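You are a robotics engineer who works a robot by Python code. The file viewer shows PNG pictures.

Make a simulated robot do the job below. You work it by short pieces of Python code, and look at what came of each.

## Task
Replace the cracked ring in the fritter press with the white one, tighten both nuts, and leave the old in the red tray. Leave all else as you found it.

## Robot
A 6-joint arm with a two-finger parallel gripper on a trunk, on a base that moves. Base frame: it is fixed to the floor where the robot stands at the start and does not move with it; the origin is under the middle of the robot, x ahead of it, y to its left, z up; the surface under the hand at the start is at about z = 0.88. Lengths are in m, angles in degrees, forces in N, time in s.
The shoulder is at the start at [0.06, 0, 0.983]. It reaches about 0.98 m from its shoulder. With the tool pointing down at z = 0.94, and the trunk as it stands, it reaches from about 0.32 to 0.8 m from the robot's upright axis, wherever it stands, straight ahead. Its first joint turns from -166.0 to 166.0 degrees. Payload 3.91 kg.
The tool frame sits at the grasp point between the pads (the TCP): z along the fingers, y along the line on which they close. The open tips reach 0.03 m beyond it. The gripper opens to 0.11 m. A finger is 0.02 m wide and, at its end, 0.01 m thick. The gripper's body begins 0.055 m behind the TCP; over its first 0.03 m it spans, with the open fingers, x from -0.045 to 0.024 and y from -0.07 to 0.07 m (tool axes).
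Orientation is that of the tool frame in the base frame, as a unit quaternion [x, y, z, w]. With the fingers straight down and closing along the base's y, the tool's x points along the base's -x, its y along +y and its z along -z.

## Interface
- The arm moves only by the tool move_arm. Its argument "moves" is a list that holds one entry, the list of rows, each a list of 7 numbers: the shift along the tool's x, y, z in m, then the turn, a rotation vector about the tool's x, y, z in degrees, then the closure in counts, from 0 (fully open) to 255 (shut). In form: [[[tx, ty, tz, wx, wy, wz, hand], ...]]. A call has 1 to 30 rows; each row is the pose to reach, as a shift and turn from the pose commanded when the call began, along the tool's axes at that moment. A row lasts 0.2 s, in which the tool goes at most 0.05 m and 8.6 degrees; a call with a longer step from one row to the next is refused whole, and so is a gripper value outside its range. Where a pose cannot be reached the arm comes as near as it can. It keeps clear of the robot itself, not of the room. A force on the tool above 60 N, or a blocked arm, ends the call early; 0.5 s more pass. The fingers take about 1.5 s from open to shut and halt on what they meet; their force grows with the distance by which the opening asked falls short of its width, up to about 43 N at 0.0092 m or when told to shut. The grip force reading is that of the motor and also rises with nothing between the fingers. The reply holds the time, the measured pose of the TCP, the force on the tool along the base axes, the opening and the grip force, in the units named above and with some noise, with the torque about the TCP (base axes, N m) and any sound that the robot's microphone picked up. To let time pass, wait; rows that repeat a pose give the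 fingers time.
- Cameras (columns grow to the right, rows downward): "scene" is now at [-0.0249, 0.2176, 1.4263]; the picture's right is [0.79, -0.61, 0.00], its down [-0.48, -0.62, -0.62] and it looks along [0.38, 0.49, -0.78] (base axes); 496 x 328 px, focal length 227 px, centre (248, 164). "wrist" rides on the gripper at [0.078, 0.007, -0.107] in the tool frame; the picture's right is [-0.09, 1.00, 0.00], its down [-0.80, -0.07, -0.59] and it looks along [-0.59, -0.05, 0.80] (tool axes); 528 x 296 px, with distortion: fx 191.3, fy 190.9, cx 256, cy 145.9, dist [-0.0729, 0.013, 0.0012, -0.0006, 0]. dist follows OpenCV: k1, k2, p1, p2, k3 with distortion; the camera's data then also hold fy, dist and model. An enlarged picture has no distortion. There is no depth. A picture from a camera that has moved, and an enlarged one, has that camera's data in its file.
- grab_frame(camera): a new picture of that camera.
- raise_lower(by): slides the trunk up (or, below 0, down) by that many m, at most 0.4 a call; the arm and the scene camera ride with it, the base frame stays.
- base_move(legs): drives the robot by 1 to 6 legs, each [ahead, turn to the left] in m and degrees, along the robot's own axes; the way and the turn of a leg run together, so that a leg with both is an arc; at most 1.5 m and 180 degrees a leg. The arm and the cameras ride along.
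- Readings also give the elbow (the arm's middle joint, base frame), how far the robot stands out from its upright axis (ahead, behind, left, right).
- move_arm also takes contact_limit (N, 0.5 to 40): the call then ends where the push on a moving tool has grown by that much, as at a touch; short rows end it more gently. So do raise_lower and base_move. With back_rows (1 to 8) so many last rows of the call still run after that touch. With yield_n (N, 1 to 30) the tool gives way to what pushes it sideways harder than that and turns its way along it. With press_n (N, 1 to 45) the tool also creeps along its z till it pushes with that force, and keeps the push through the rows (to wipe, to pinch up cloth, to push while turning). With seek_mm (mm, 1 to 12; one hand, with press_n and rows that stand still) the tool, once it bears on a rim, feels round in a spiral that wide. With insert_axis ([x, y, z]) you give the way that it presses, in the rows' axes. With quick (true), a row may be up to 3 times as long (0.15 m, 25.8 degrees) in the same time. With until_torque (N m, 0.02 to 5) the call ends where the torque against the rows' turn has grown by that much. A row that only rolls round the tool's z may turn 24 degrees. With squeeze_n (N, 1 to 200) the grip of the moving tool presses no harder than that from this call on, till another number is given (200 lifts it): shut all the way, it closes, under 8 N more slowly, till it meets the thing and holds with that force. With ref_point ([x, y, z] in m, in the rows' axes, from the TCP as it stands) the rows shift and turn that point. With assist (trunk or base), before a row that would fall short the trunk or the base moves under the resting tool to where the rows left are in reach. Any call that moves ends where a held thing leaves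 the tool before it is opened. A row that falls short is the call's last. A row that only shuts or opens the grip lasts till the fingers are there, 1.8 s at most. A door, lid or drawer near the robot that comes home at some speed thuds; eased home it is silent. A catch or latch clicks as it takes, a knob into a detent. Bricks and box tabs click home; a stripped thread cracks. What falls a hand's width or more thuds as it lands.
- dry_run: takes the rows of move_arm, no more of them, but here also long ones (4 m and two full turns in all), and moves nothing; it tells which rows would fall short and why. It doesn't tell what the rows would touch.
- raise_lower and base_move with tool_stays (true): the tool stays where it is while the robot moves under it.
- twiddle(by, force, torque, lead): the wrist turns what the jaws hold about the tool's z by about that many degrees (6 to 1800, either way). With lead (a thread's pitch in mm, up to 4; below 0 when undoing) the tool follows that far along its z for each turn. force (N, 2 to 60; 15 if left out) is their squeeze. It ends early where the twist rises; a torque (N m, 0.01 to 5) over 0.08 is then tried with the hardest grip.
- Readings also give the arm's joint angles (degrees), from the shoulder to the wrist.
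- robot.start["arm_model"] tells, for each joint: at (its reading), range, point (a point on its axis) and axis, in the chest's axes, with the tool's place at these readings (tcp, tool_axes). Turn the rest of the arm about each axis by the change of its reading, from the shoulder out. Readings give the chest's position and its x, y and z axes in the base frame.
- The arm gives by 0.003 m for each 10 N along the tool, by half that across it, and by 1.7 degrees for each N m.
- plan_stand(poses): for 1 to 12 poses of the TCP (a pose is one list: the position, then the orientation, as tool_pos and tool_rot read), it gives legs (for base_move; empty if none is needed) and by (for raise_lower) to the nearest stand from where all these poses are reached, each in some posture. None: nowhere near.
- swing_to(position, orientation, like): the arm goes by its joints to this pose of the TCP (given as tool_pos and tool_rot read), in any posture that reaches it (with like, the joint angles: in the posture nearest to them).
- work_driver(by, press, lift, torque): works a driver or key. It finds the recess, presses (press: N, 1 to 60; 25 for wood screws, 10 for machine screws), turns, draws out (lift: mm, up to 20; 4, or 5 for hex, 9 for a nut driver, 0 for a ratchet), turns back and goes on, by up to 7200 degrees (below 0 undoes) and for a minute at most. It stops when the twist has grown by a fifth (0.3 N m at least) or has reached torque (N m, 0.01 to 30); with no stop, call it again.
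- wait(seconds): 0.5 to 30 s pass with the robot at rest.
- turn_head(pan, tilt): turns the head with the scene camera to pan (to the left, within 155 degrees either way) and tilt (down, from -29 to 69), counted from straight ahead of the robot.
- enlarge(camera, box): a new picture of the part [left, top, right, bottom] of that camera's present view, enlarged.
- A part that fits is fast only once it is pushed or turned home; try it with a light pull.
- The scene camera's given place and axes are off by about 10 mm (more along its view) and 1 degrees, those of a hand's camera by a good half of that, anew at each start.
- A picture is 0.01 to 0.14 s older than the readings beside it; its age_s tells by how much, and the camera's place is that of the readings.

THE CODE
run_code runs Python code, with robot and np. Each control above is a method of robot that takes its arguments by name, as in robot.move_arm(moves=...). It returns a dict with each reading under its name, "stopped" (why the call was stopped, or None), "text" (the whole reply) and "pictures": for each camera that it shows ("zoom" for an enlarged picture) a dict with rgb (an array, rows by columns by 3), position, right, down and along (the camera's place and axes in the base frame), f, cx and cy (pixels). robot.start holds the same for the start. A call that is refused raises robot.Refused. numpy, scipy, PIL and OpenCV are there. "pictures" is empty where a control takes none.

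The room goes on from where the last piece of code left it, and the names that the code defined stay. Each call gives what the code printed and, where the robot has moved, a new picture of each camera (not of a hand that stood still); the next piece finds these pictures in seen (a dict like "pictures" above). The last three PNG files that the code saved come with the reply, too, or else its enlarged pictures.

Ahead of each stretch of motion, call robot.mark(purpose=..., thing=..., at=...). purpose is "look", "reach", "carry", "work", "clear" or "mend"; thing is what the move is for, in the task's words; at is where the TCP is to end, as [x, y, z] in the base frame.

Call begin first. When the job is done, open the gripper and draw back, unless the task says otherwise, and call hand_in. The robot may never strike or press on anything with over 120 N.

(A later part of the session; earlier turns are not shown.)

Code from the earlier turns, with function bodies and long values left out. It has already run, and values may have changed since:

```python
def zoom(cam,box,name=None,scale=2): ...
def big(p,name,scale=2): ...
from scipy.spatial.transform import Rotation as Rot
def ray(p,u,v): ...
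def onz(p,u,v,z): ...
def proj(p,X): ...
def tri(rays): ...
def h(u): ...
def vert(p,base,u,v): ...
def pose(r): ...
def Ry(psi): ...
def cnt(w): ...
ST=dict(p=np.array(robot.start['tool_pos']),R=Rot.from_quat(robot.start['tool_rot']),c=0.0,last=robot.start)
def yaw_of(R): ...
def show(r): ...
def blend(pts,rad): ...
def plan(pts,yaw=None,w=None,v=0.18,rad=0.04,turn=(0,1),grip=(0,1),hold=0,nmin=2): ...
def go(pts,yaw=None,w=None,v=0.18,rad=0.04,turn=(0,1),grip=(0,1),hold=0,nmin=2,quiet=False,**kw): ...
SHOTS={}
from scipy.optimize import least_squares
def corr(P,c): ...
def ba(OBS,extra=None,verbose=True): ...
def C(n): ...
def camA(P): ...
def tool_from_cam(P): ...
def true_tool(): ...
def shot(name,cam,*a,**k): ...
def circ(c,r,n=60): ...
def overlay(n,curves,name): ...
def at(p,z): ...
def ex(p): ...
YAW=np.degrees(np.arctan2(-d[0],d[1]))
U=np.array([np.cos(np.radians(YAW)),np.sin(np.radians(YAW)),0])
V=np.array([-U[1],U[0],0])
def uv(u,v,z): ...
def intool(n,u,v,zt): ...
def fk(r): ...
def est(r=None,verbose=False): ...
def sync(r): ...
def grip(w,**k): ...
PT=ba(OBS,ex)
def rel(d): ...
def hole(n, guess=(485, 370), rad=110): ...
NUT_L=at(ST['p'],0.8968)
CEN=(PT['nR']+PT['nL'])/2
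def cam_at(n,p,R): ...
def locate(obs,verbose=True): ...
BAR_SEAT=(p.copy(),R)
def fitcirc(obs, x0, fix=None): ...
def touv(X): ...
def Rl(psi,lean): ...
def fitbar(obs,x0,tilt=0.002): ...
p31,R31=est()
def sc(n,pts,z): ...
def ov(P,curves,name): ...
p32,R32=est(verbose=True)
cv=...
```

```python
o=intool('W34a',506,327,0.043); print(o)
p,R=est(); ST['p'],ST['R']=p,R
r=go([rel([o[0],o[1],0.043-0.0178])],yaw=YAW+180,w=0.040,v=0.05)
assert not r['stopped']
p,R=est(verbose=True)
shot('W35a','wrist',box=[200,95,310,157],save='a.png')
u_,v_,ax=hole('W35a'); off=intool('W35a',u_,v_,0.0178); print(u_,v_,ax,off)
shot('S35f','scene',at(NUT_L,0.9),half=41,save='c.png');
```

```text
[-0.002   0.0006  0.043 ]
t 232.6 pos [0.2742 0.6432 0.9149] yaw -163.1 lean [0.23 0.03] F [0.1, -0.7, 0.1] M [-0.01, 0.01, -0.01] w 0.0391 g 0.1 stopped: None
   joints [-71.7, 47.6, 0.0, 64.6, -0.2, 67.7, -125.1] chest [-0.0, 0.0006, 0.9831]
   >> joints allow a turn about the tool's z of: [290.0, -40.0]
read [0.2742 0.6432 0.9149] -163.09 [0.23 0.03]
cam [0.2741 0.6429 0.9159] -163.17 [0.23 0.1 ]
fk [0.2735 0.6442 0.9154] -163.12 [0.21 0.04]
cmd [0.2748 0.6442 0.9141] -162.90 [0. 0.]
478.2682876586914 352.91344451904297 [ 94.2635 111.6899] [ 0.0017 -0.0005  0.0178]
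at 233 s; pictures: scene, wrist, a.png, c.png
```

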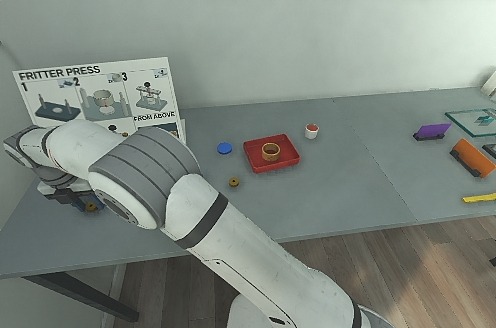

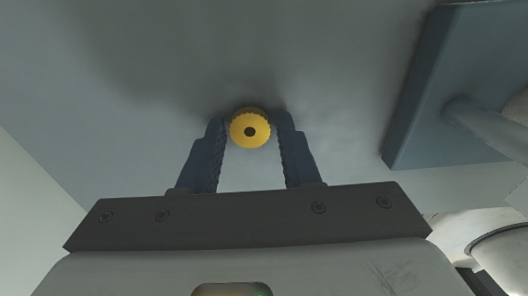

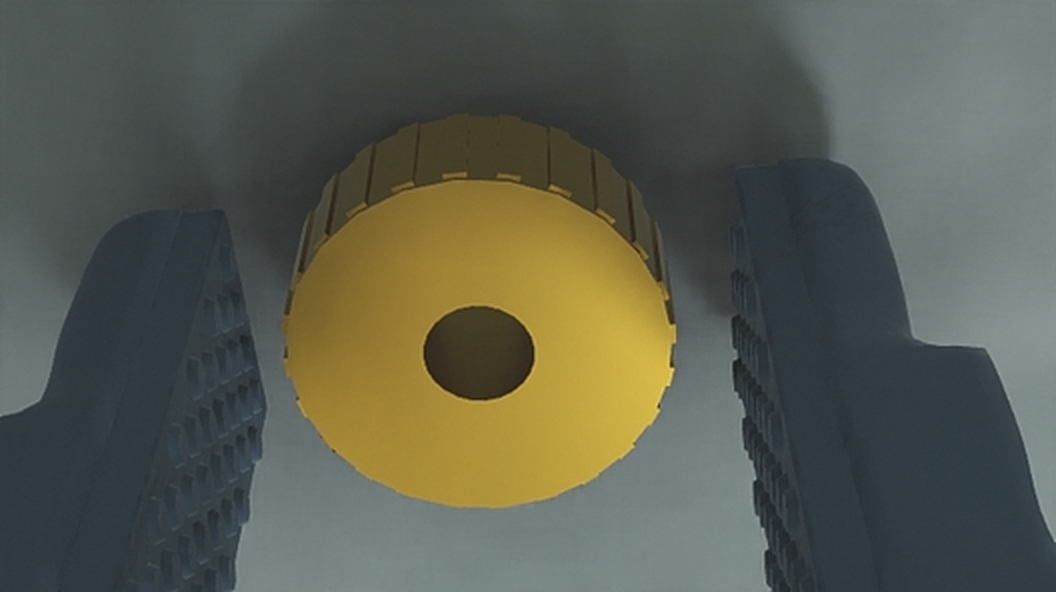

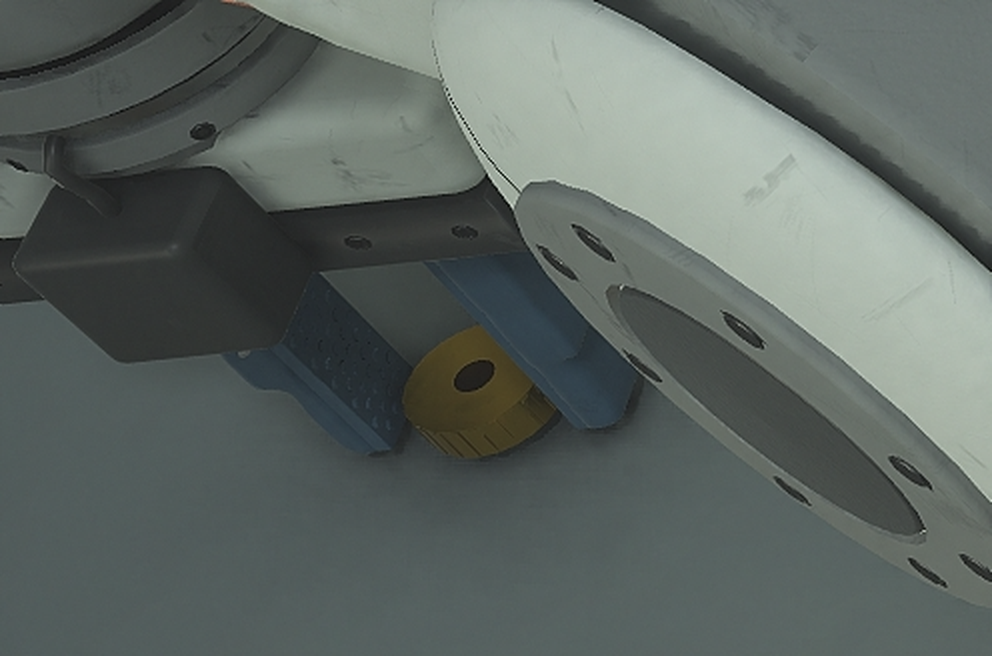

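```python
r=go([rel([0.0007,0,0.0005])],w=0.0,nmin=2,grip=(0.5,1),hold=2)
assert r['width']>0.025 and r['grasp_force']>30
shot('W36a','wrist',box=[200,95,310,157],save='b.png')
u_,v_,ax=hole('W36a'); p,R=est(); dep=p[2]-0.8968; off=intool('W36a',u_,v_,dep); print(u_,v_,ax,off)
NUT_T=off
robot.mark(purpose='carry',thing='left nut',at=at(PT['studL'],1.016).tolist())
tgt=at(PT['studL'],1.012)-Ry(YAW+180).apply(NUT_T)
ST['p']=p
r=go([at(ST['p'],1.055),at(tgt,1.055),tgt],rad=[0.06,0.02],v=0.16)
est(verbose=True)
shot('W37a','wrist',box=[195,75,325,160],save='a.png')
shot('S37f','scene',box=[95,145,177,200],save='c.png');
```

```text
t 233.9 pos [0.2745 0.6432 0.915 ] yaw -163.1 lean [0.23 0.03] F [0.3, -0.6, 0.3] M [0.0, 0.0, 0.05] w 0.029 g 43.1 stopped: None
   joints [-71.6, 47.7, 0.0, 64.4, -0.2, 67.8, -125.2] chest [-0.0001, 0.0006, 0.9832]
   >> mean force: [-0.25, -0.38, 0.4]
   >> joints allow a turn about the tool's z of: [290.0, -40.0]
487.1214141845703 365.6229248046875 [ 92.7902 110.0306] [0.0002 0.     0.0182]
t 236.9 pos [0.3241 0.5113 1.0273] yaw -163.1 lean [0.23 0.03] F [-0.9, 1.1, -0.9] M [-0.02, -0.01, -0.01] w 0.029 g 43.3 stopped: None
   joints [-62.7, 27.0, 0.0, 82.6, -0.1, 70.3, -134.1] chest [-0.0, 0.0006, 0.9832]
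   >> joints allow a turn about the tool's z of: [300.0, -30.0]
read [0.3241 0.5113 1.0273] -163.09 [0.23 0.03]
cam [0.3251 0.5121 1.0297] -163.09 [0.14 0.1 ]
fk [0.3249 0.5131 1.0292] -163.16 [0.13 0.05]
cmd [0.3253 0.5128 1.0302] -162.90 [0. 0.]
at 237 s; pictures: scene, wrist, b.png, a.png, c.png
```

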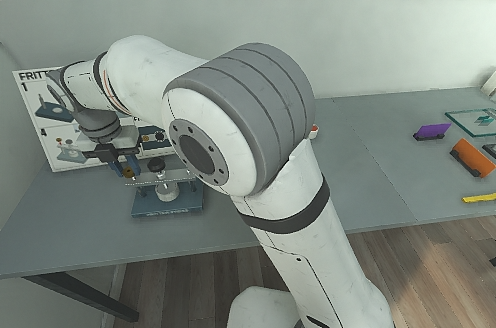

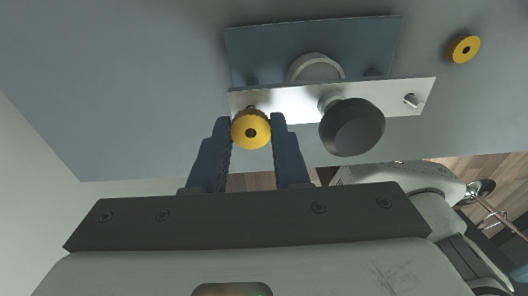

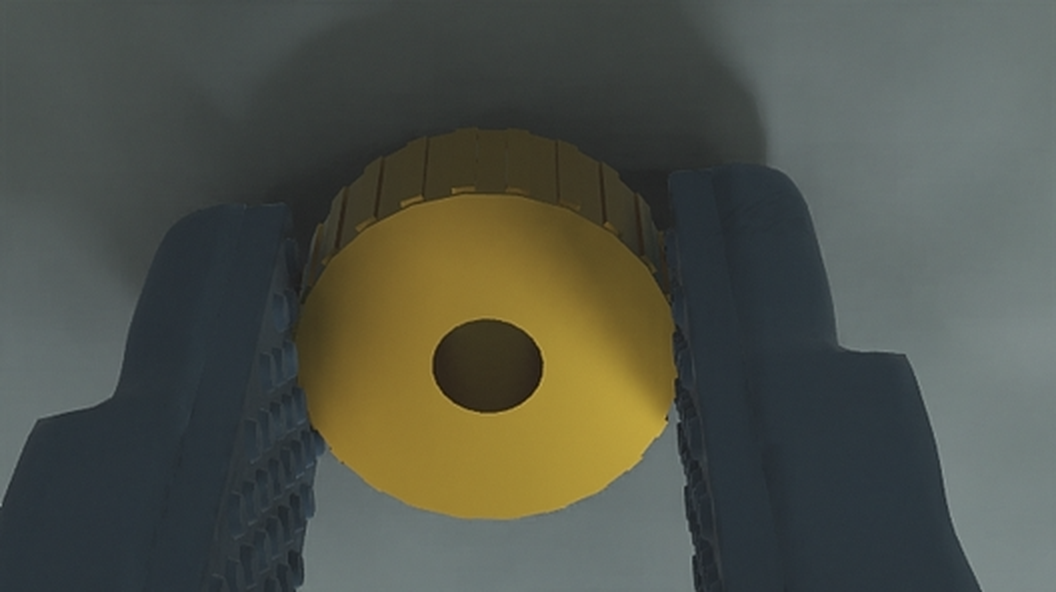

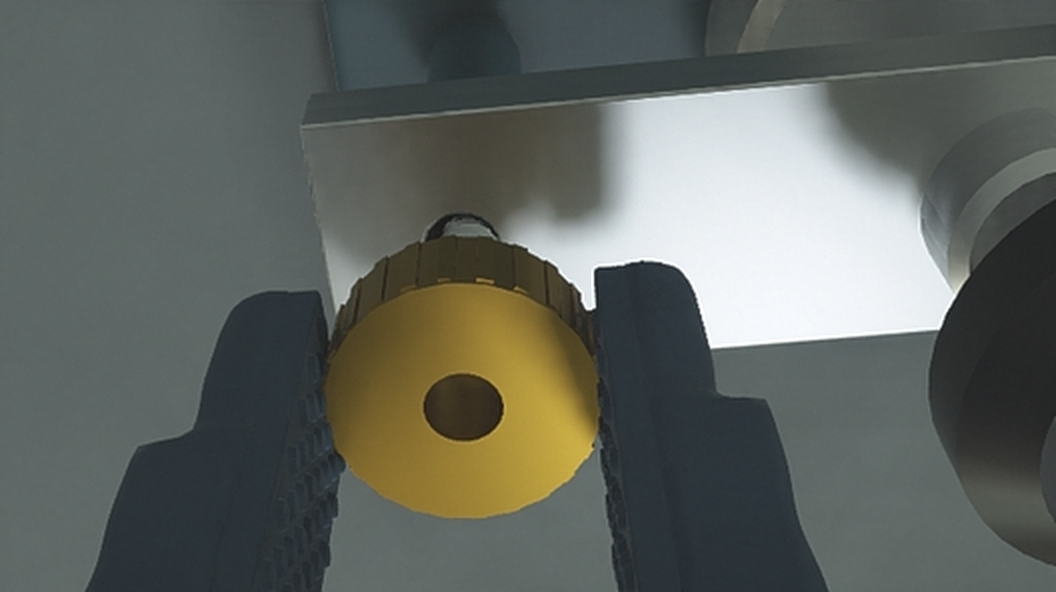

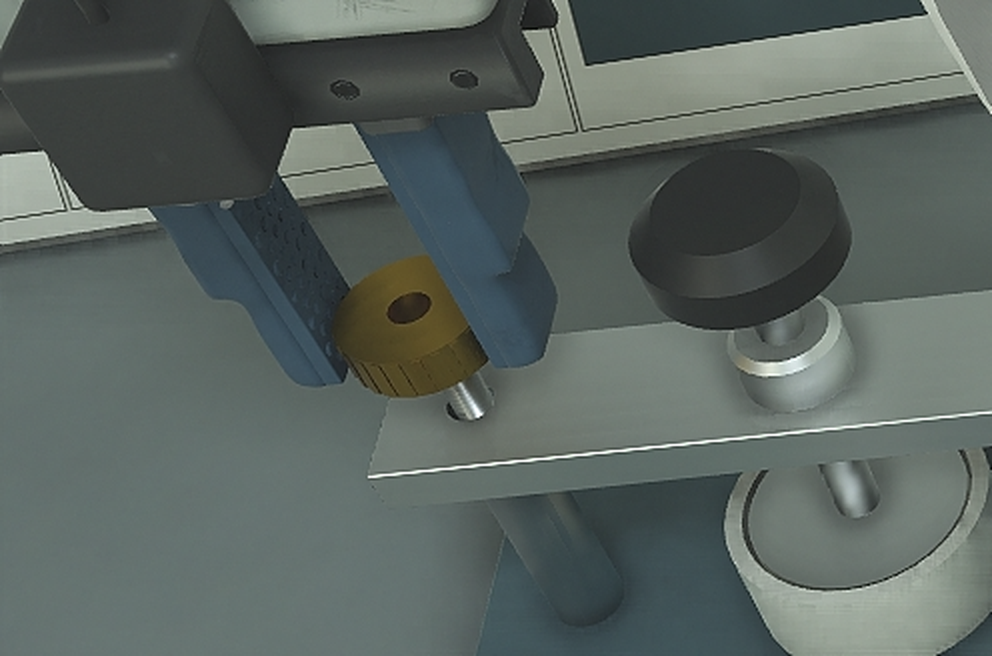

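```python
sh=onz(C('S37f'),h(368.5),h(477),0.9758)-onz(C('S12f'),h(372),h(479),0.9758); print('bar shift',sh@U,sh@V)
def nutfit(wobs,sn,su,sv):
    p0,Rr=est()
    def f(x):
        p=p0+x[:3]; R=Rot.from_rotvec(x[3:])*Rr; res=[]
        for n,X,u,v in wobs: res+=list((proj(cam_at(n,p,R),X)[0]-[h(u),h(v)])*2/1.5)
        res+=list((proj(C(sn),p+R.apply(NUT_T))[0]-[h(su),h(sv)])*2/1.5)
        return np.r_[res,x[:3]/0.001,x[3:]/0.002]
    s=least_squares(f,np.zeros(6),x_scale=0.001); p=p0+s.x[:3]; R=Rot.from_rotvec(s.x[3:])*Rr
    print('res',s.fun.round(1)); return p,R,p+R.apply(NUT_T)
p,R,n=nutfit([('W37a',PT['btBL']+sh,302,126)],'S37f',408.5,307.5)
print(p,n,touv(n)-touv(PT['nL']))
print('scene check of seated nut',touv(onz(C('S12f'),h(445.5),h(356.5),PT['nL'][2]))-touv(PT['nL']))
ov(cam_at('W37a',p,R),[circ(at(PT['nL'],0.9758),0.004,24)],'a.png')
```

```text
bar shift 0.0007339613918529802 0.0008796351278649615
res [-0.1  0.2  0.   0.1 -0.8  0.7  0.6  0.1  0.1  0.1]
[0.3238 0.5129 1.0293] [0.3241 0.5129 1.011 ] [-0.0016  0.0005  0.0189]
scene check of seated nut [0.0007 0.0004 0.    ]
at 237 s; pictures: a.png
```

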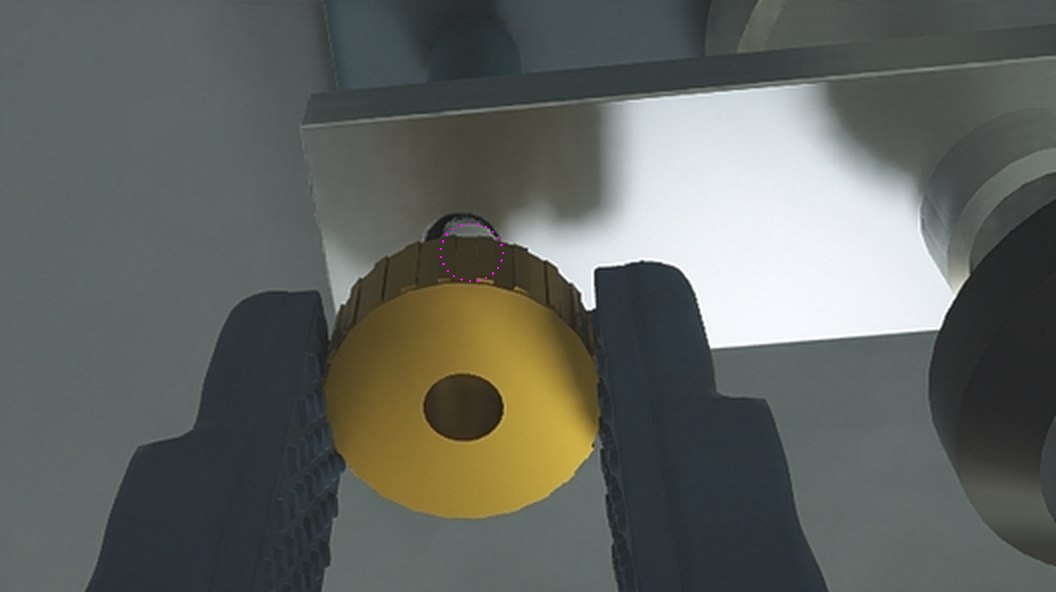

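```python
ST['p']=p
q=p+0.0012*U-0.0002*V
r=go([q+[0,0,-0.002],q+[0,0,-0.016]],v=0.012,rad=0.001,contact_limit=4)
p,R=est(verbose=True); print('nut top',p+R.apply(NUT_T))
shot('W38a','wrist',box=[195,75,325,160],save='a.png')
shot('S38f','scene',box=[95,145,177,200],save='c.png');
```

```text
t 239.3 pos [0.3259 0.5128 1.0163] yaw -163.1 lean [0.23 0.03] F [-0.4, -0.7, -0.3] M [-0.02, 0.0, 0.0] w 0.029 g 43.0 stopped: stopped in row 9: the force on the tool changed by as much as was asked; the commanded pose now lies on the row's line, as far along as the tool got
   joints [-62.6, 27.6, 0.0, 83.6, -0.2, 68.6, -134.2] chest [-0.0001, 0.0005, 0.9832]
   >> joints allow a turn about the tool's z of: [300.0, -30.0]
   >> stopped in row 9: the force on the tool changed by as much as was asked; the commanded pose now lies on the row's line, as far along as the tool got
read [0.3259 0.5128 1.0163] -163.09 [0.23 0.03]
cam [0.3264 0.5122 1.0159] -163.15 [ 0.14 -0.01]
fk [0.3266 0.5135 1.0168] -163.12 [0.26 0.1 ]
cmd [0.3263 0.5128 1.0163] -163.12 [0.21 0.04]
nut top [0.3266 0.5129 0.9981]
at 239 s; pictures: scene, wrist, a.png, c.png
```

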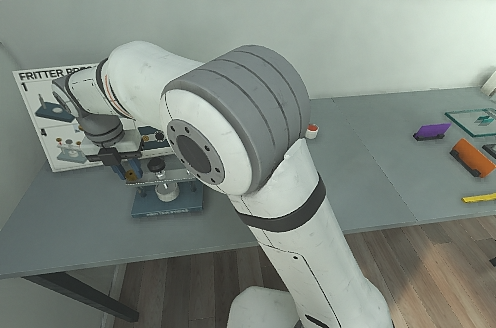

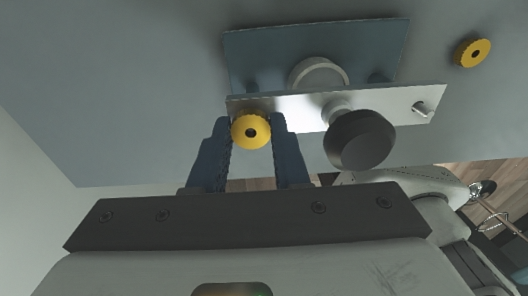

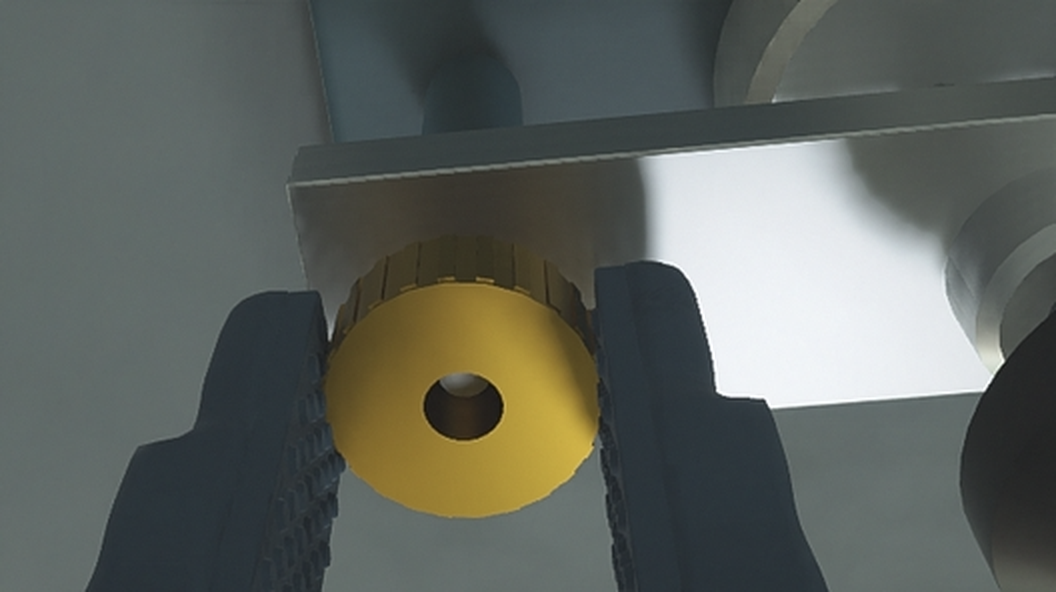

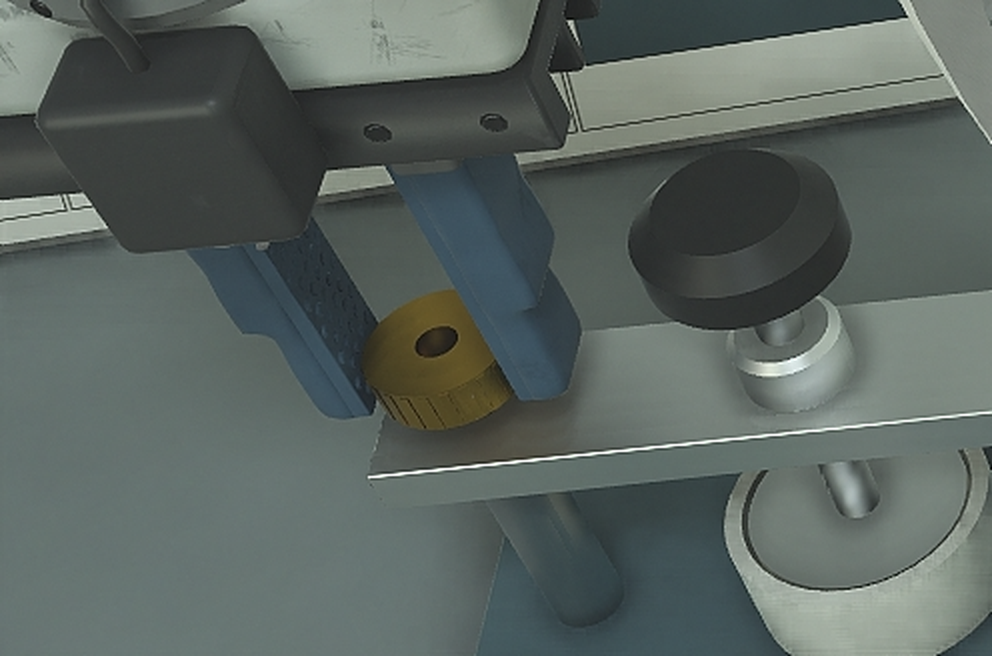

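```python
robot.mark(purpose='work',thing='left nut',at=at(PT['nL'],1.010).tolist())
r=robot.twiddle(by=1800,force=20,torque=0.7,lead=1.25); show(r); sync(r)
shot('W39a','wrist',box=[200,95,310,157],save='a.png')
shot('S39f','scene',box=[95,145,177,200],save='c.png');
```

```text
t 304.1 pos [0.3266 0.5143 1.0094] yaw 59.1 lean [-0.04 -0.16] F [-0.8, -1.5, 0.4] M [0.02, 0.01, 0.01] w 0.0455 g 0.1 stopped: it turns too hard, or the strokes slip, at about 0.53 N m
   joints [-62.6, 28.1, 0.0, 83.8, -0.1, 68.3, 3.5] chest [-0.0, 0.0006, 0.9831]
   >> mean force: [-0.21, -0.14, 0.11]
   >> fingers rolled: 1506.0
   >> strokes: 11
   >> stopped: it turns too hard, or the strokes slip, at about 0.53 N m
at 304 s; pictures: scene, wrist, a.png, c.png
```

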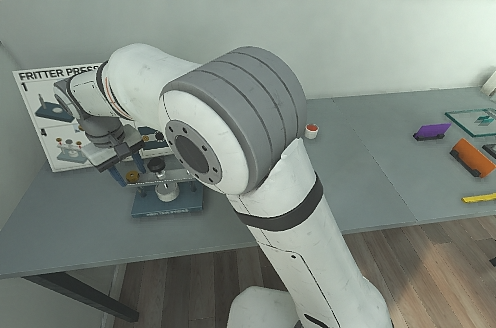

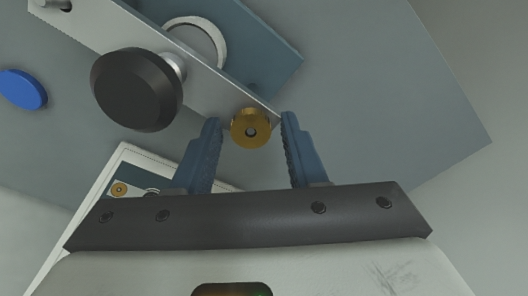

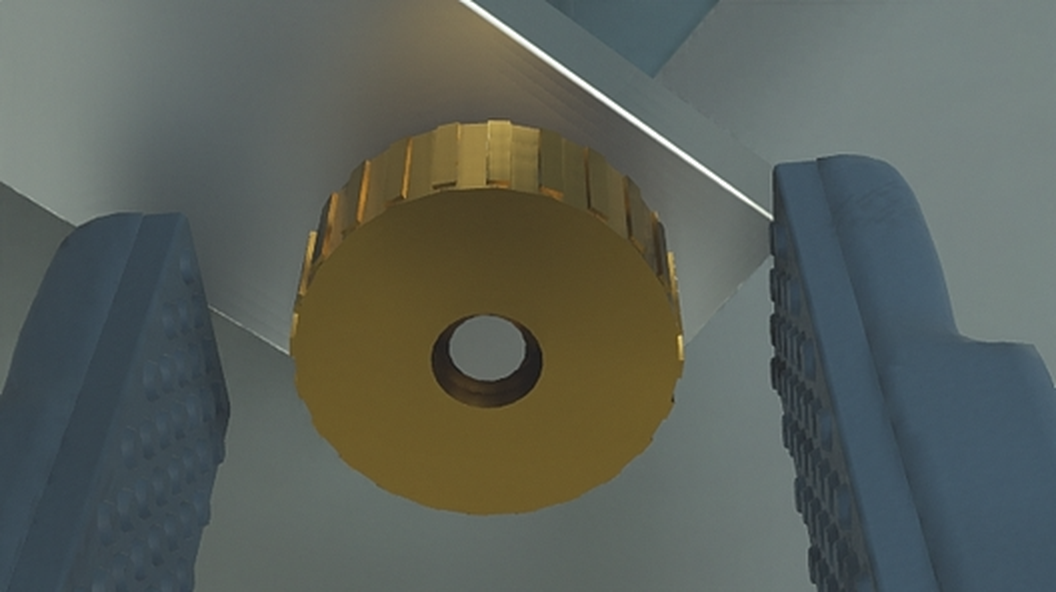

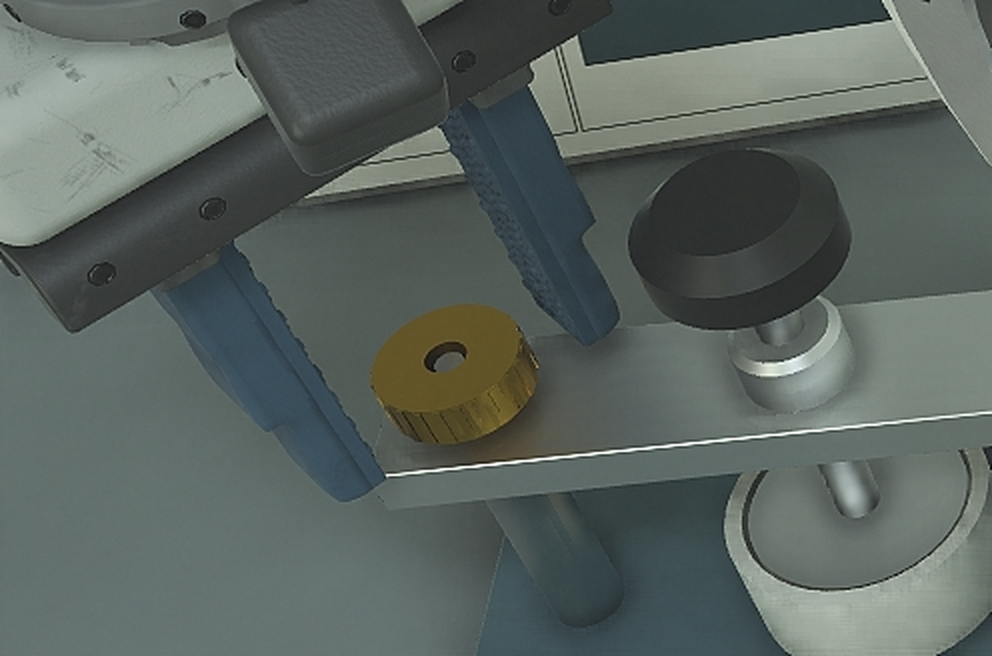

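```python
NUT_R=np.array([0.4215,0.2728,0.8968])
robot.mark(purpose='reach',thing='right nut',at=at(NUT_R,0.915).tolist())
r=go([at(ST['p'],1.10),at(NUT_R,1.095),at(NUT_R,0.94)],yaw=YAW+90,w=0.046,rad=[0.035,0.08],turn=(0.1,0.75),grip=(-1,0),v=0.2)
est(verbose=True)
shot('W40a','wrist',box=[190,80,320,153],save='a.png')
shot('S40f','scene',at(NUT_R,0.9),half=41,save='c.png');
```

```text
t 307.8 pos [0.421  0.2702 0.9405] yaw 107.1 lean [ 0.09 -0.07] F [0.7, -0.1, 1.1] M [0.01, -0.02, -0.02] w 0.0455 g 0.1 stopped: None
   joints [-36.9, 15.8, 0.0, 114.8, 0.0, 49.4, -70.2] chest [-0.0, 0.0005, 0.9832]
   >> joints allow a turn about the tool's z of: [240.0, -100.0]
read [0.421  0.2702 0.9405] 107.09 [ 0.09 -0.07]
cam [0.4189 0.271  0.9411] 107.24 [ 0.02 -0.01]
fk [0.4205 0.2712 0.9409] 107.11 [0.01 0.  ]
cmd [0.4215 0.2728 0.94  ] 107.10 [0. 0.]
at 308 s; pictures: scene, wrist, a.png, c.png
```

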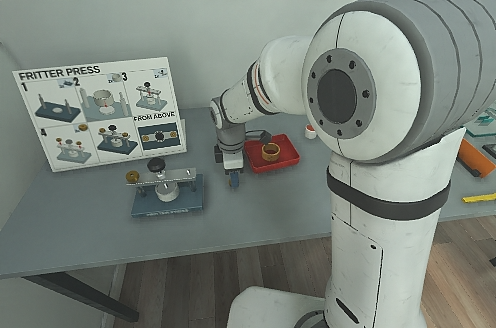

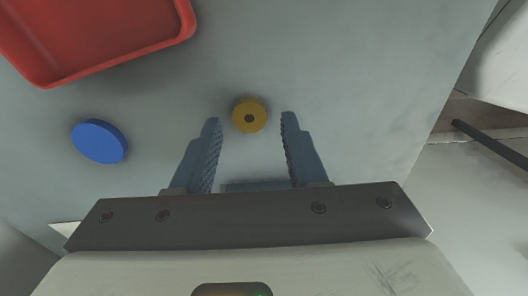

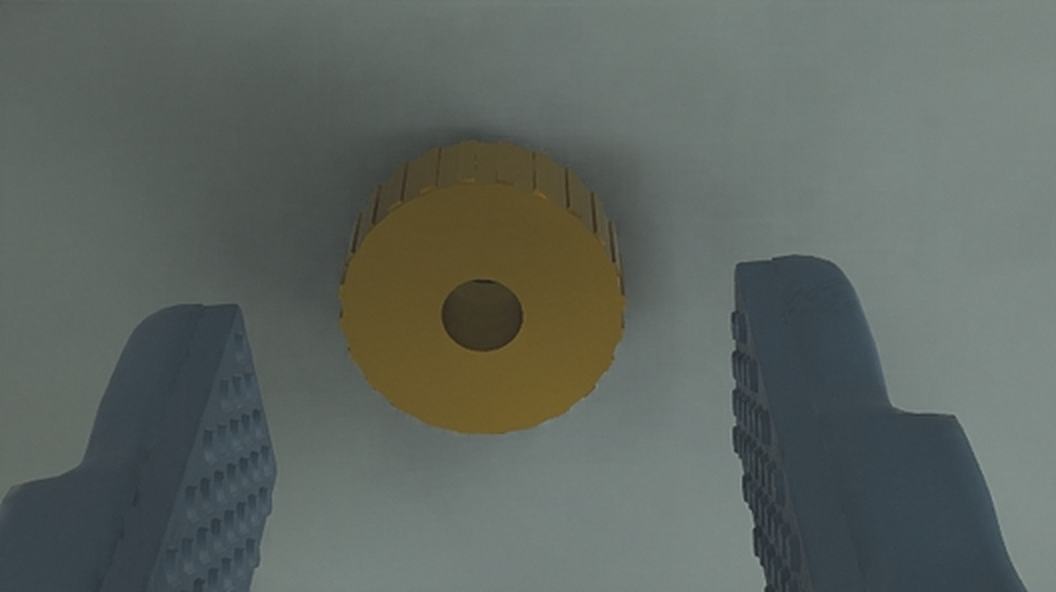

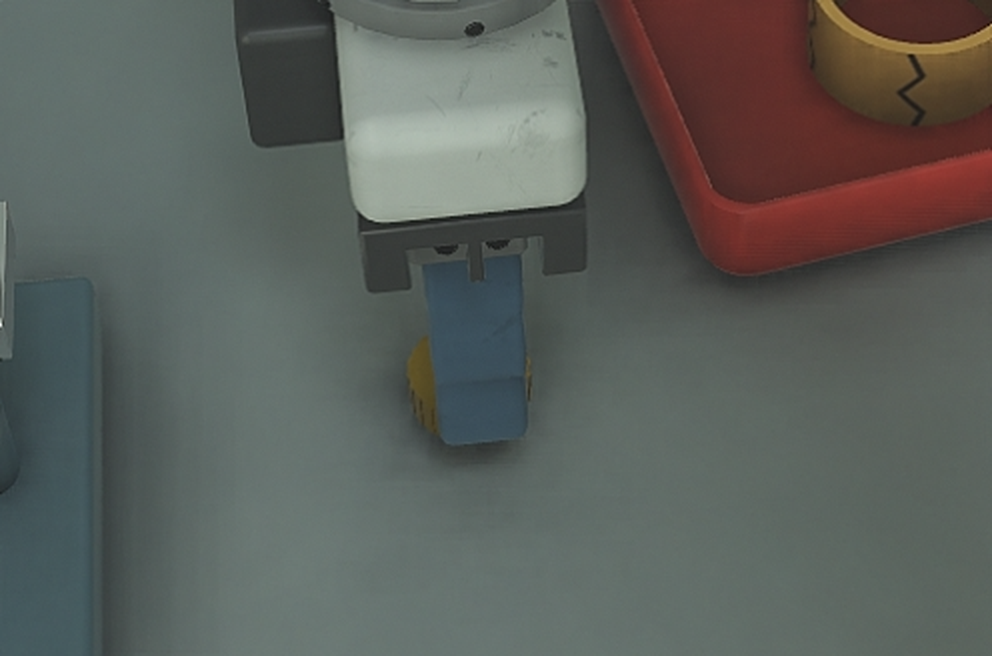

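```python
o=intool('W40a',482.5,315,0.0445); print(o)
p,R=est(); ST['p'],ST['R']=p,R
r=go([rel([0.6*o[0],0.6*o[1],0.0445-0.0178])],w=0.040,v=0.05)
assert not r['stopped']
p,R=est(); shot('W41a','wrist',box=[200,95,310,157],save='b.png')
u_,v_,ax=hole('W41a'); off=intool('W41a',u_,v_,p[2]-0.8968); print(u_,v_,ax,off)
assert 85<ax[0]<100 and 104<ax[1]<118 and abs(off[0])<0.003
dx=0.6*off[0] if abs(off[0])>0.0007 else 0
r=go([rel([dx,0,0])],w=0.0,nmin=2,grip=(0.5,1),hold=2) if dx else grip(0.0)
assert r['width']>0.025 and r['grasp_force']>30
shot('W42a','wrist',box=[200,95,310,157],save='b.png')
u_,v_,ax=hole('W42a'); p,R=est(); NUT_T=intool('W42a',u_,v_,p[2]-0.8968); print(u_,v_,ax,NUT_T)
assert np.hypot(*NUT_T[:2])<0.002
robot.mark(purpose='carry',thing='right nut',at=at(PT['nR'],1.016).tolist())
tgt=at(PT['nR'],1.0125)-Ry(YAW+180).apply(NUT_T)
ST['p']=p
r=go([at(ST['p'],1.055),at(tgt,1.055),tgt],yaw=YAW+180,rad=[0.06,0.02],turn=(0.1,0.9),v=0.16)
est(verbose=True)
shot('W43a','wrist',box=[180,75,310,160],save='a.png')
shot('S43f','scene',box=[148,140,230,195],save='c.png');
```

```text
[-0.0011 -0.0019  0.0445]
t 309.0 pos [0.4224 0.2724 0.9135] yaw 107.1 lean [ 0.09 -0.07] F [0.4, -0.1, -0.3] M [0.0, 0.01, 0.02] w 0.0411 g 0.1 stopped: None
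   joints [-36.9, 18.4, 0.0, 116.0, 0.0, 45.6, -70.3] chest [-0.0, 0.0005, 0.9832]
   >> joints allow a turn about the tool's z of: [240.0, -100.0]
485.11820220947266 380.89962005615234 [ 91.6013 110.2799] [-0.0003 -0.0002  0.0168]
t 309.8 pos [0.4227 0.2719 0.9151] yaw 107.1 lean [ 0.09 -0.07] F [0.3, 0.2, 1.5] M [-0.03, 0.03, 0.03] w 0.0289 g 42.5 stopped: None
   joints [-36.9, 18.3, 0.0, 116.0, 0.0, 45.7, -70.3] chest [-0.0001, 0.0005, 0.9832]
   >> mean force: [-0.4, 0.37, 0.63]
   >> joints allow a turn about the tool's z of: [240.0, -100.0]
488.369140625 376.0477752685547 [ 90.5593 109.3331] [-0.0005  0.0001  0.0178]
t 314.0 pos [0.3669 0.3785 1.0299] yaw -162.8 lean [-0.13  0.1 ] F [-0.1, -0.4, -0.7] M [0.01, 0.0, -0.01] w 0.0289 g 42.8 stopped: None
   joints [-50.8, 14.6, 0.0, 100.8, 0.3, 64.5, -146.5] chest [-0.0, 0.0006, 0.9832]
   >> joints allow a turn about the tool's z of: [310.0, -20.0]
read [0.3669 0.3785 1.0299] -162.75 [-0.13  0.1 ]
cam [0.3676 0.3797 1.0316] -162.71 [-0.13  0.24]
fk [0.3678 0.3796 1.0314] -162.82 [-0.14  0.25]
cmd [0.3671 0.3794 1.0303] -162.90 [0. 0.]
at 314 s; pictures: scene, wrist, b.png, a.png, c.png
```

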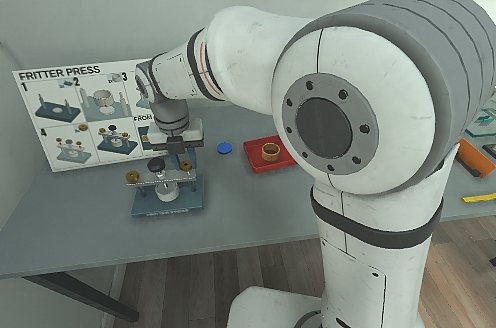

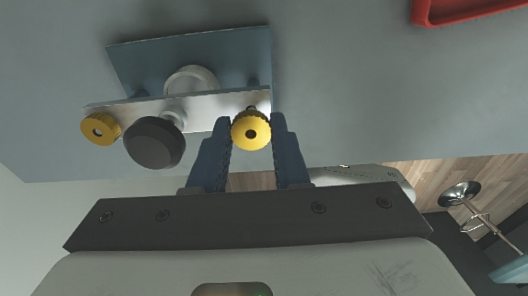

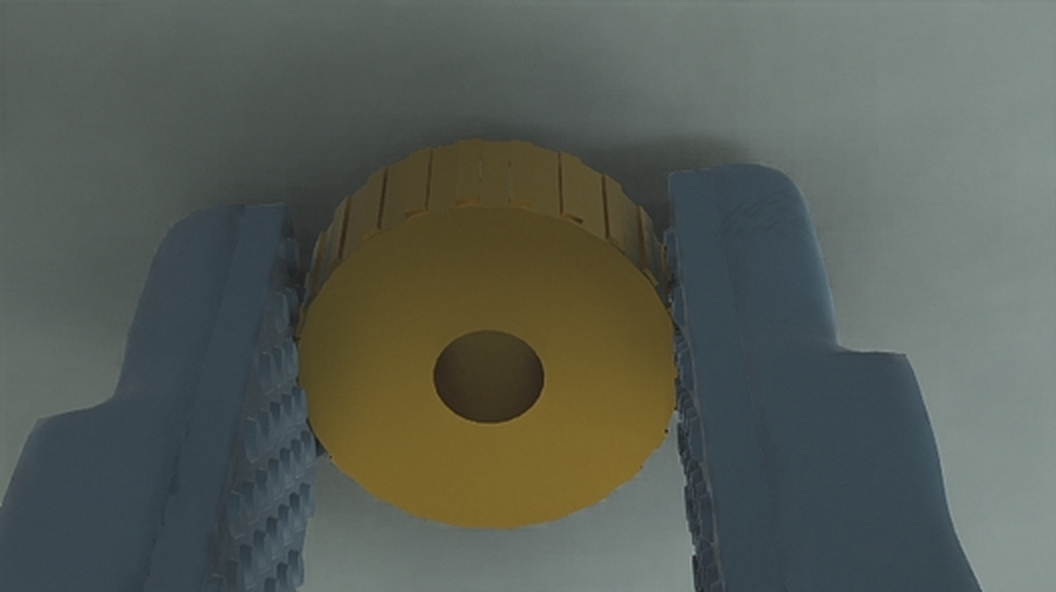

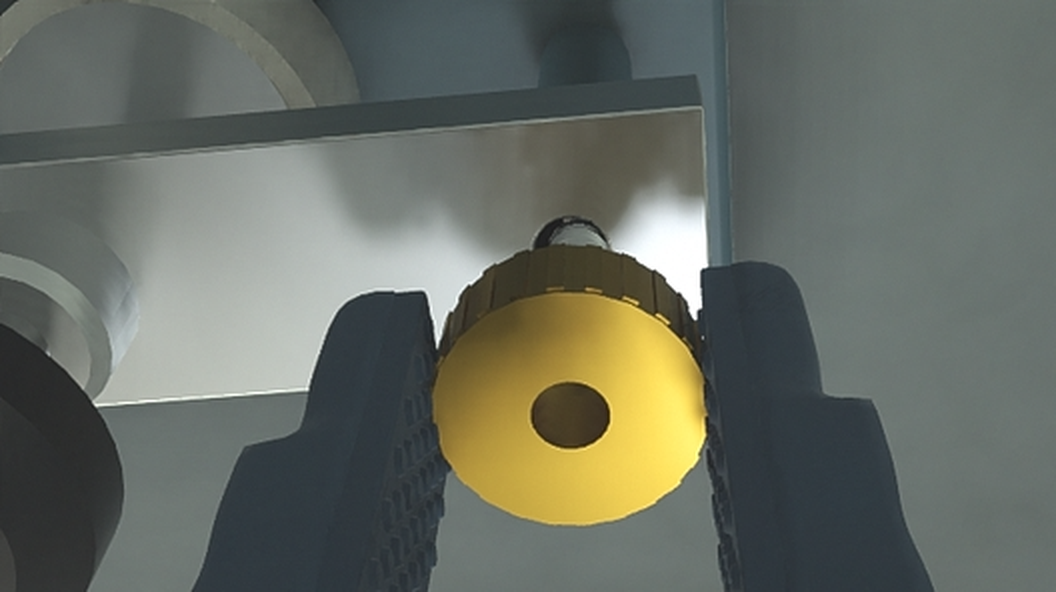

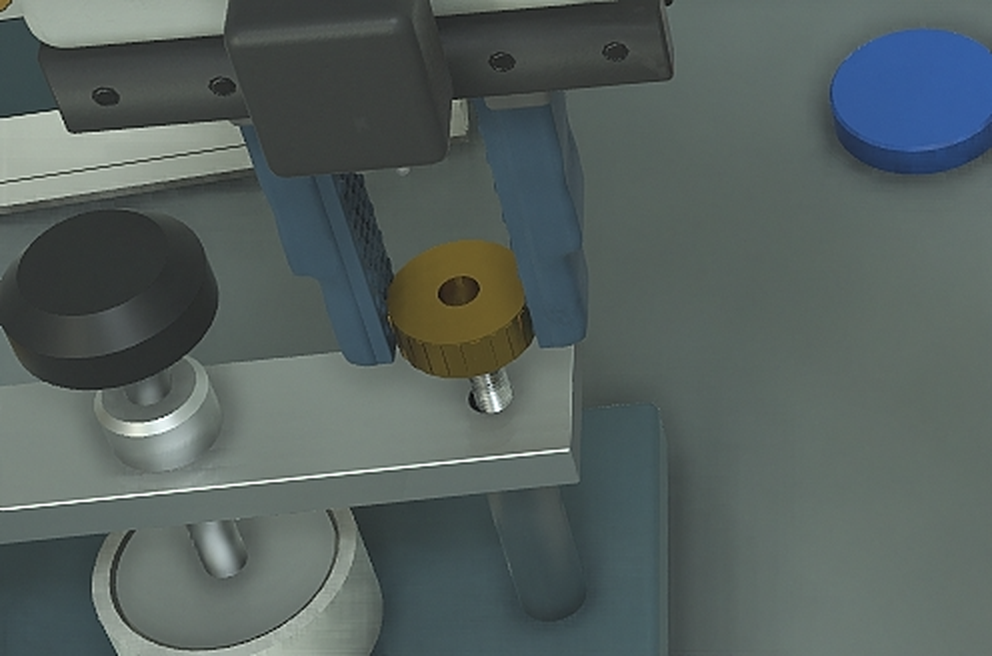

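```python
sh=onz(C('S43f'),h(570.5),h(449.5),0.9758)-onz(C('S2f'),h(575),h(451),0.9758); print('bar shift',sh@U,sh@V)
p,R,n=nutfit([('W43a',PT['btBR']+sh,702,107)],'S43f',459,290.5)
e=touv(n)-touv(PT['nR']); e0=touv(onz(C('S2f'),h(480.5),h(350),PT['nR'][2]))-touv(PT['nR']); print(p,n,e,e0)
e=e-0.5*e0
assert np.hypot(*e[:2])<0.003
ST['p']=p
q=p-0.7*(e[0]*U+e[1]*V)
r=go([q+[0,0,-0.002],q+[0,0,0.9952-n[2]]],v=0.012,rad=0.001,contact_limit=4)
p,R=est(verbose=True); print('nut top',p+R.apply(NUT_T))
shot('W44a','wrist',box=[180,75,310,160],save='a.png')
shot('S44f','scene',box=[148,140,230,195],save='c.png');
```

```text
bar shift 0.0005893432739639964 0.000931255882329025
res [ 0.6  0.   1.2 -0.3 -1.3  0.2  0.2 -0.2 -0.  -0.1]
[0.3662 0.3795 1.0312] [0.3657 0.3793 1.0134] [-0.0009  0.0004  0.0212] [0.0006 0.0005 0.    ]
t 315.8 pos [0.3677 0.3799 1.0236] yaw -162.8 lean [-0.11 -0.02] F [0.8, -0.3, -1.4] M [0.04, 0.01, -0.02] w 0.0289 g 43.3 stopped: stopped in row 6: the force on the tool changed by as much as was asked; the commanded pose now lies on the row's line, as far along as the tool got
   joints [-50.8, 15.1, 0.0, 101.4, 0.3, 63.5, -146.5] chest [-0.0, 0.0006, 0.9831]
   >> joints allow a turn about the tool's z of: [310.0, -20.0]
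   >> stopped in row 6: the force on the tool changed by as much as was asked; the commanded pose now lies on the row's line, as far along as the tool got
read [0.3677 0.3799 1.0236] -162.75 [-0.11 -0.02]
cam [0.3684 0.3789 1.0245] -162.80 [-0.16  0.25]
fk [0.3681 0.3799 1.0234] -162.83 [-0.2   0.17]
cmd [0.3681 0.3796 1.0238] -162.79 [-0.16  0.14]
nut top [0.3676 0.3794 1.006 ]
at 316 s; pictures: scene, wrist, a.png, c.png
```

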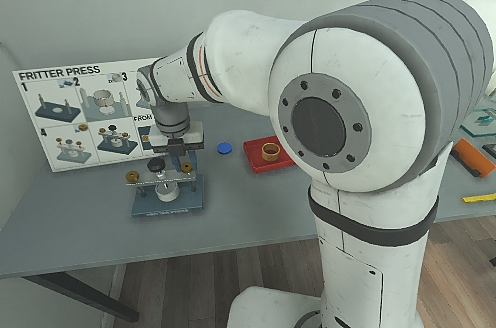

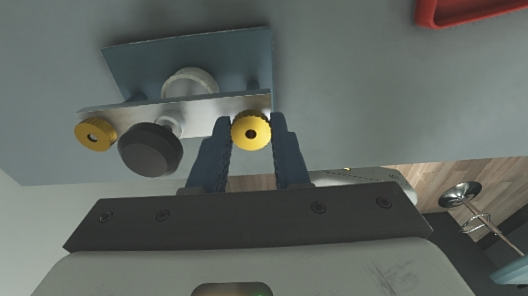

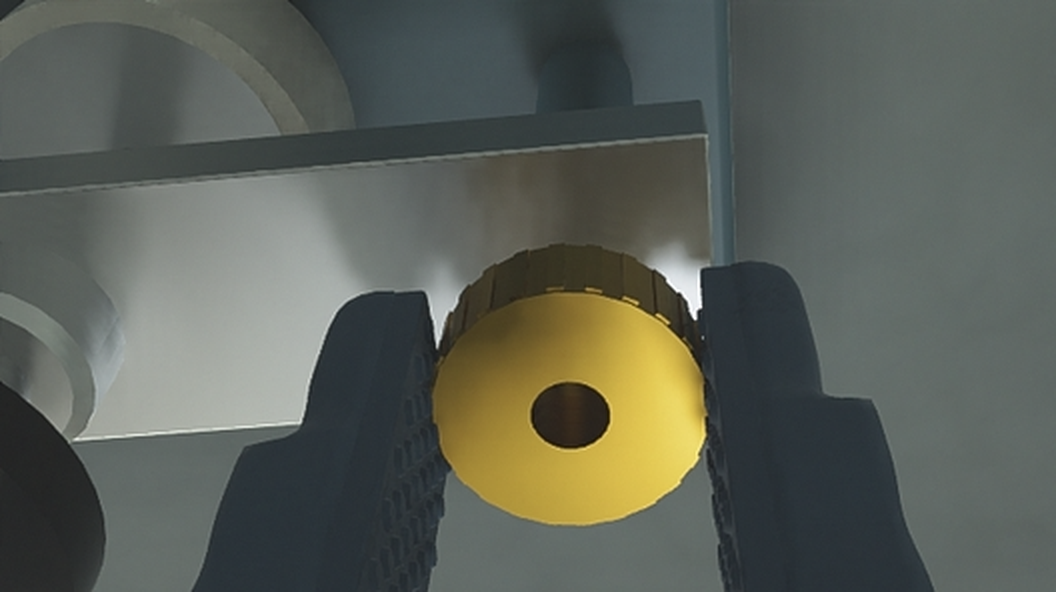

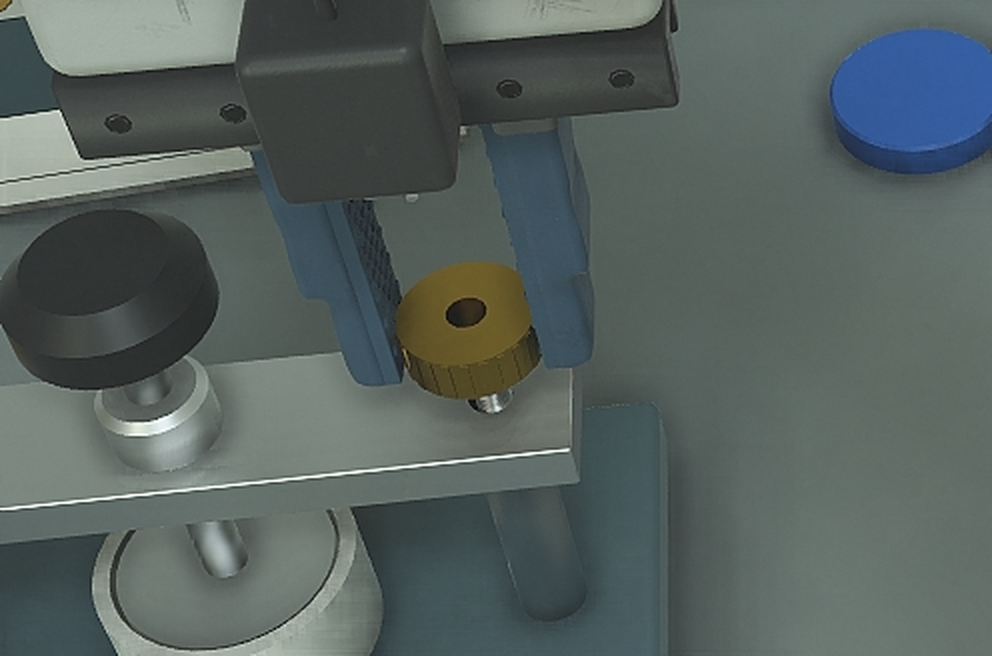

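```python
p,R,n=nutfit([('W44a',PT['btBR']+sh,707,134.5)],'S44f',466,311.5)
print(p,n,touv(n)-touv(PT['nR']))
for z in (1.0045,1.005,1.0055,1.006): print(z,touv(onz(C('S44f'),h(466),h(311.5),z))-touv(PT['nR']))
# reference: the nut held on the stud just after it came off
p5,R5=SHOTS['W5a']['tp'],SHOTS['W5a']['tR']
def ray_tool(n,u,v,z): return intool(n,u,v,z)
for nm,cu,cv_,nu,nv,zt,dep,s_ in (('W5a',695,14,486,368,1.0027,0.0172,0*sh),('W4a',693,46,486,367,0.9934,0.0178,0*sh),('W44a',707,134.5,570.5,415,1.0053,0.018,sh),('W43a',702,107,570.5,415,1.0130,0.018,sh)):
    Rr=SHOTS[nm]['tR']; P=C(nm); nt=P['tp']+Rr.apply(intool(nm,nu,nv,dep)); c=onz(P,h(cu),h(cv_),nt[2]-(zt-0.9758))-s_
    print(nm,(nt-c)@U,(nt-c)@V)
print((PT['nR']-PT['btBR'])@U,(PT['nR']-PT['btBR'])@V)
```

```text
res [ 0.3  0.   0.7 -0.4 -1.3  0.2 -0.2 -0.1  0.  -0.1]
[0.3668 0.3798 1.0236] [0.3663 0.3796 1.0058] [-0.0002  0.0005  0.0137]
1.0045 [0.0009 0.001  0.0124]
1.005 [0.0004 0.0009 0.0129]
1.0055 [-0.0001  0.0008  0.0134]
1.006 [-0.0005  0.0007  0.0139]
W5a -0.01680653426372696 0.0180763455826298
W4a -0.017608127682836785 0.017827217279902798
W44a -0.01816469885748938 0.01817430742361613
W43a -0.01880048495821113 0.018037648859335117
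-0.017628140606722638 0.017852391983850115
at 316 s; pictures: none, as the robot has not moved
```

```python
ST['p']=p
q=p+0.0005*U-0.0003*V
r=go([q+[0,0,-0.001],q+[0,0,0.9955-n[2]]],v=0.01,rad=0.0005,contact_limit=7)
p,R=est(verbose=True); print('nut top',p+R.apply(NUT_T))
shot('W45a','wrist',box=[180,75,310,160],save='a.png')
shot('S45f','scene',box=[148,140,230,195],save='c.png');
```

```text
t 317.8 pos [0.3686 0.3795 1.0159] yaw -162.8 lean [-0.23 -0.03] F [0.4, -3.2, 0.5] M [-0.02, 0.02, -0.02] w 0.0289 g 42.6 stopped: stopped in row 8: the force on the tool changed by as much as was asked; the commanded pose now lies on the row's line, as far along as the tool got
   joints [-50.9, 15.7, 0.0, 101.9, 0.1, 62.6, -146.4] chest [-0.0001, 0.0003, 0.9832]
   >> joints allow a turn about the tool's z of: [310.0, -20.0]
   >> stopped in row 8: the force on the tool changed by as much as was asked; the commanded pose now lies on the row's line, as far along as the tool got
read [0.3686 0.3795 1.0159] -162.75 [-0.23 -0.03]
cam [0.3701 0.3792 1.0155] -162.87 [-0.07  0.01]
fk [0.3683 0.3803 1.0153] -162.74 [-0.19 -0.1 ]
cmd [0.369  0.3796 1.0156] -162.79 [-0.16 -0.04]
nut top [0.3685 0.3794 0.9978]
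at 318 s; pictures: scene, wrist, a.png, c.png
```

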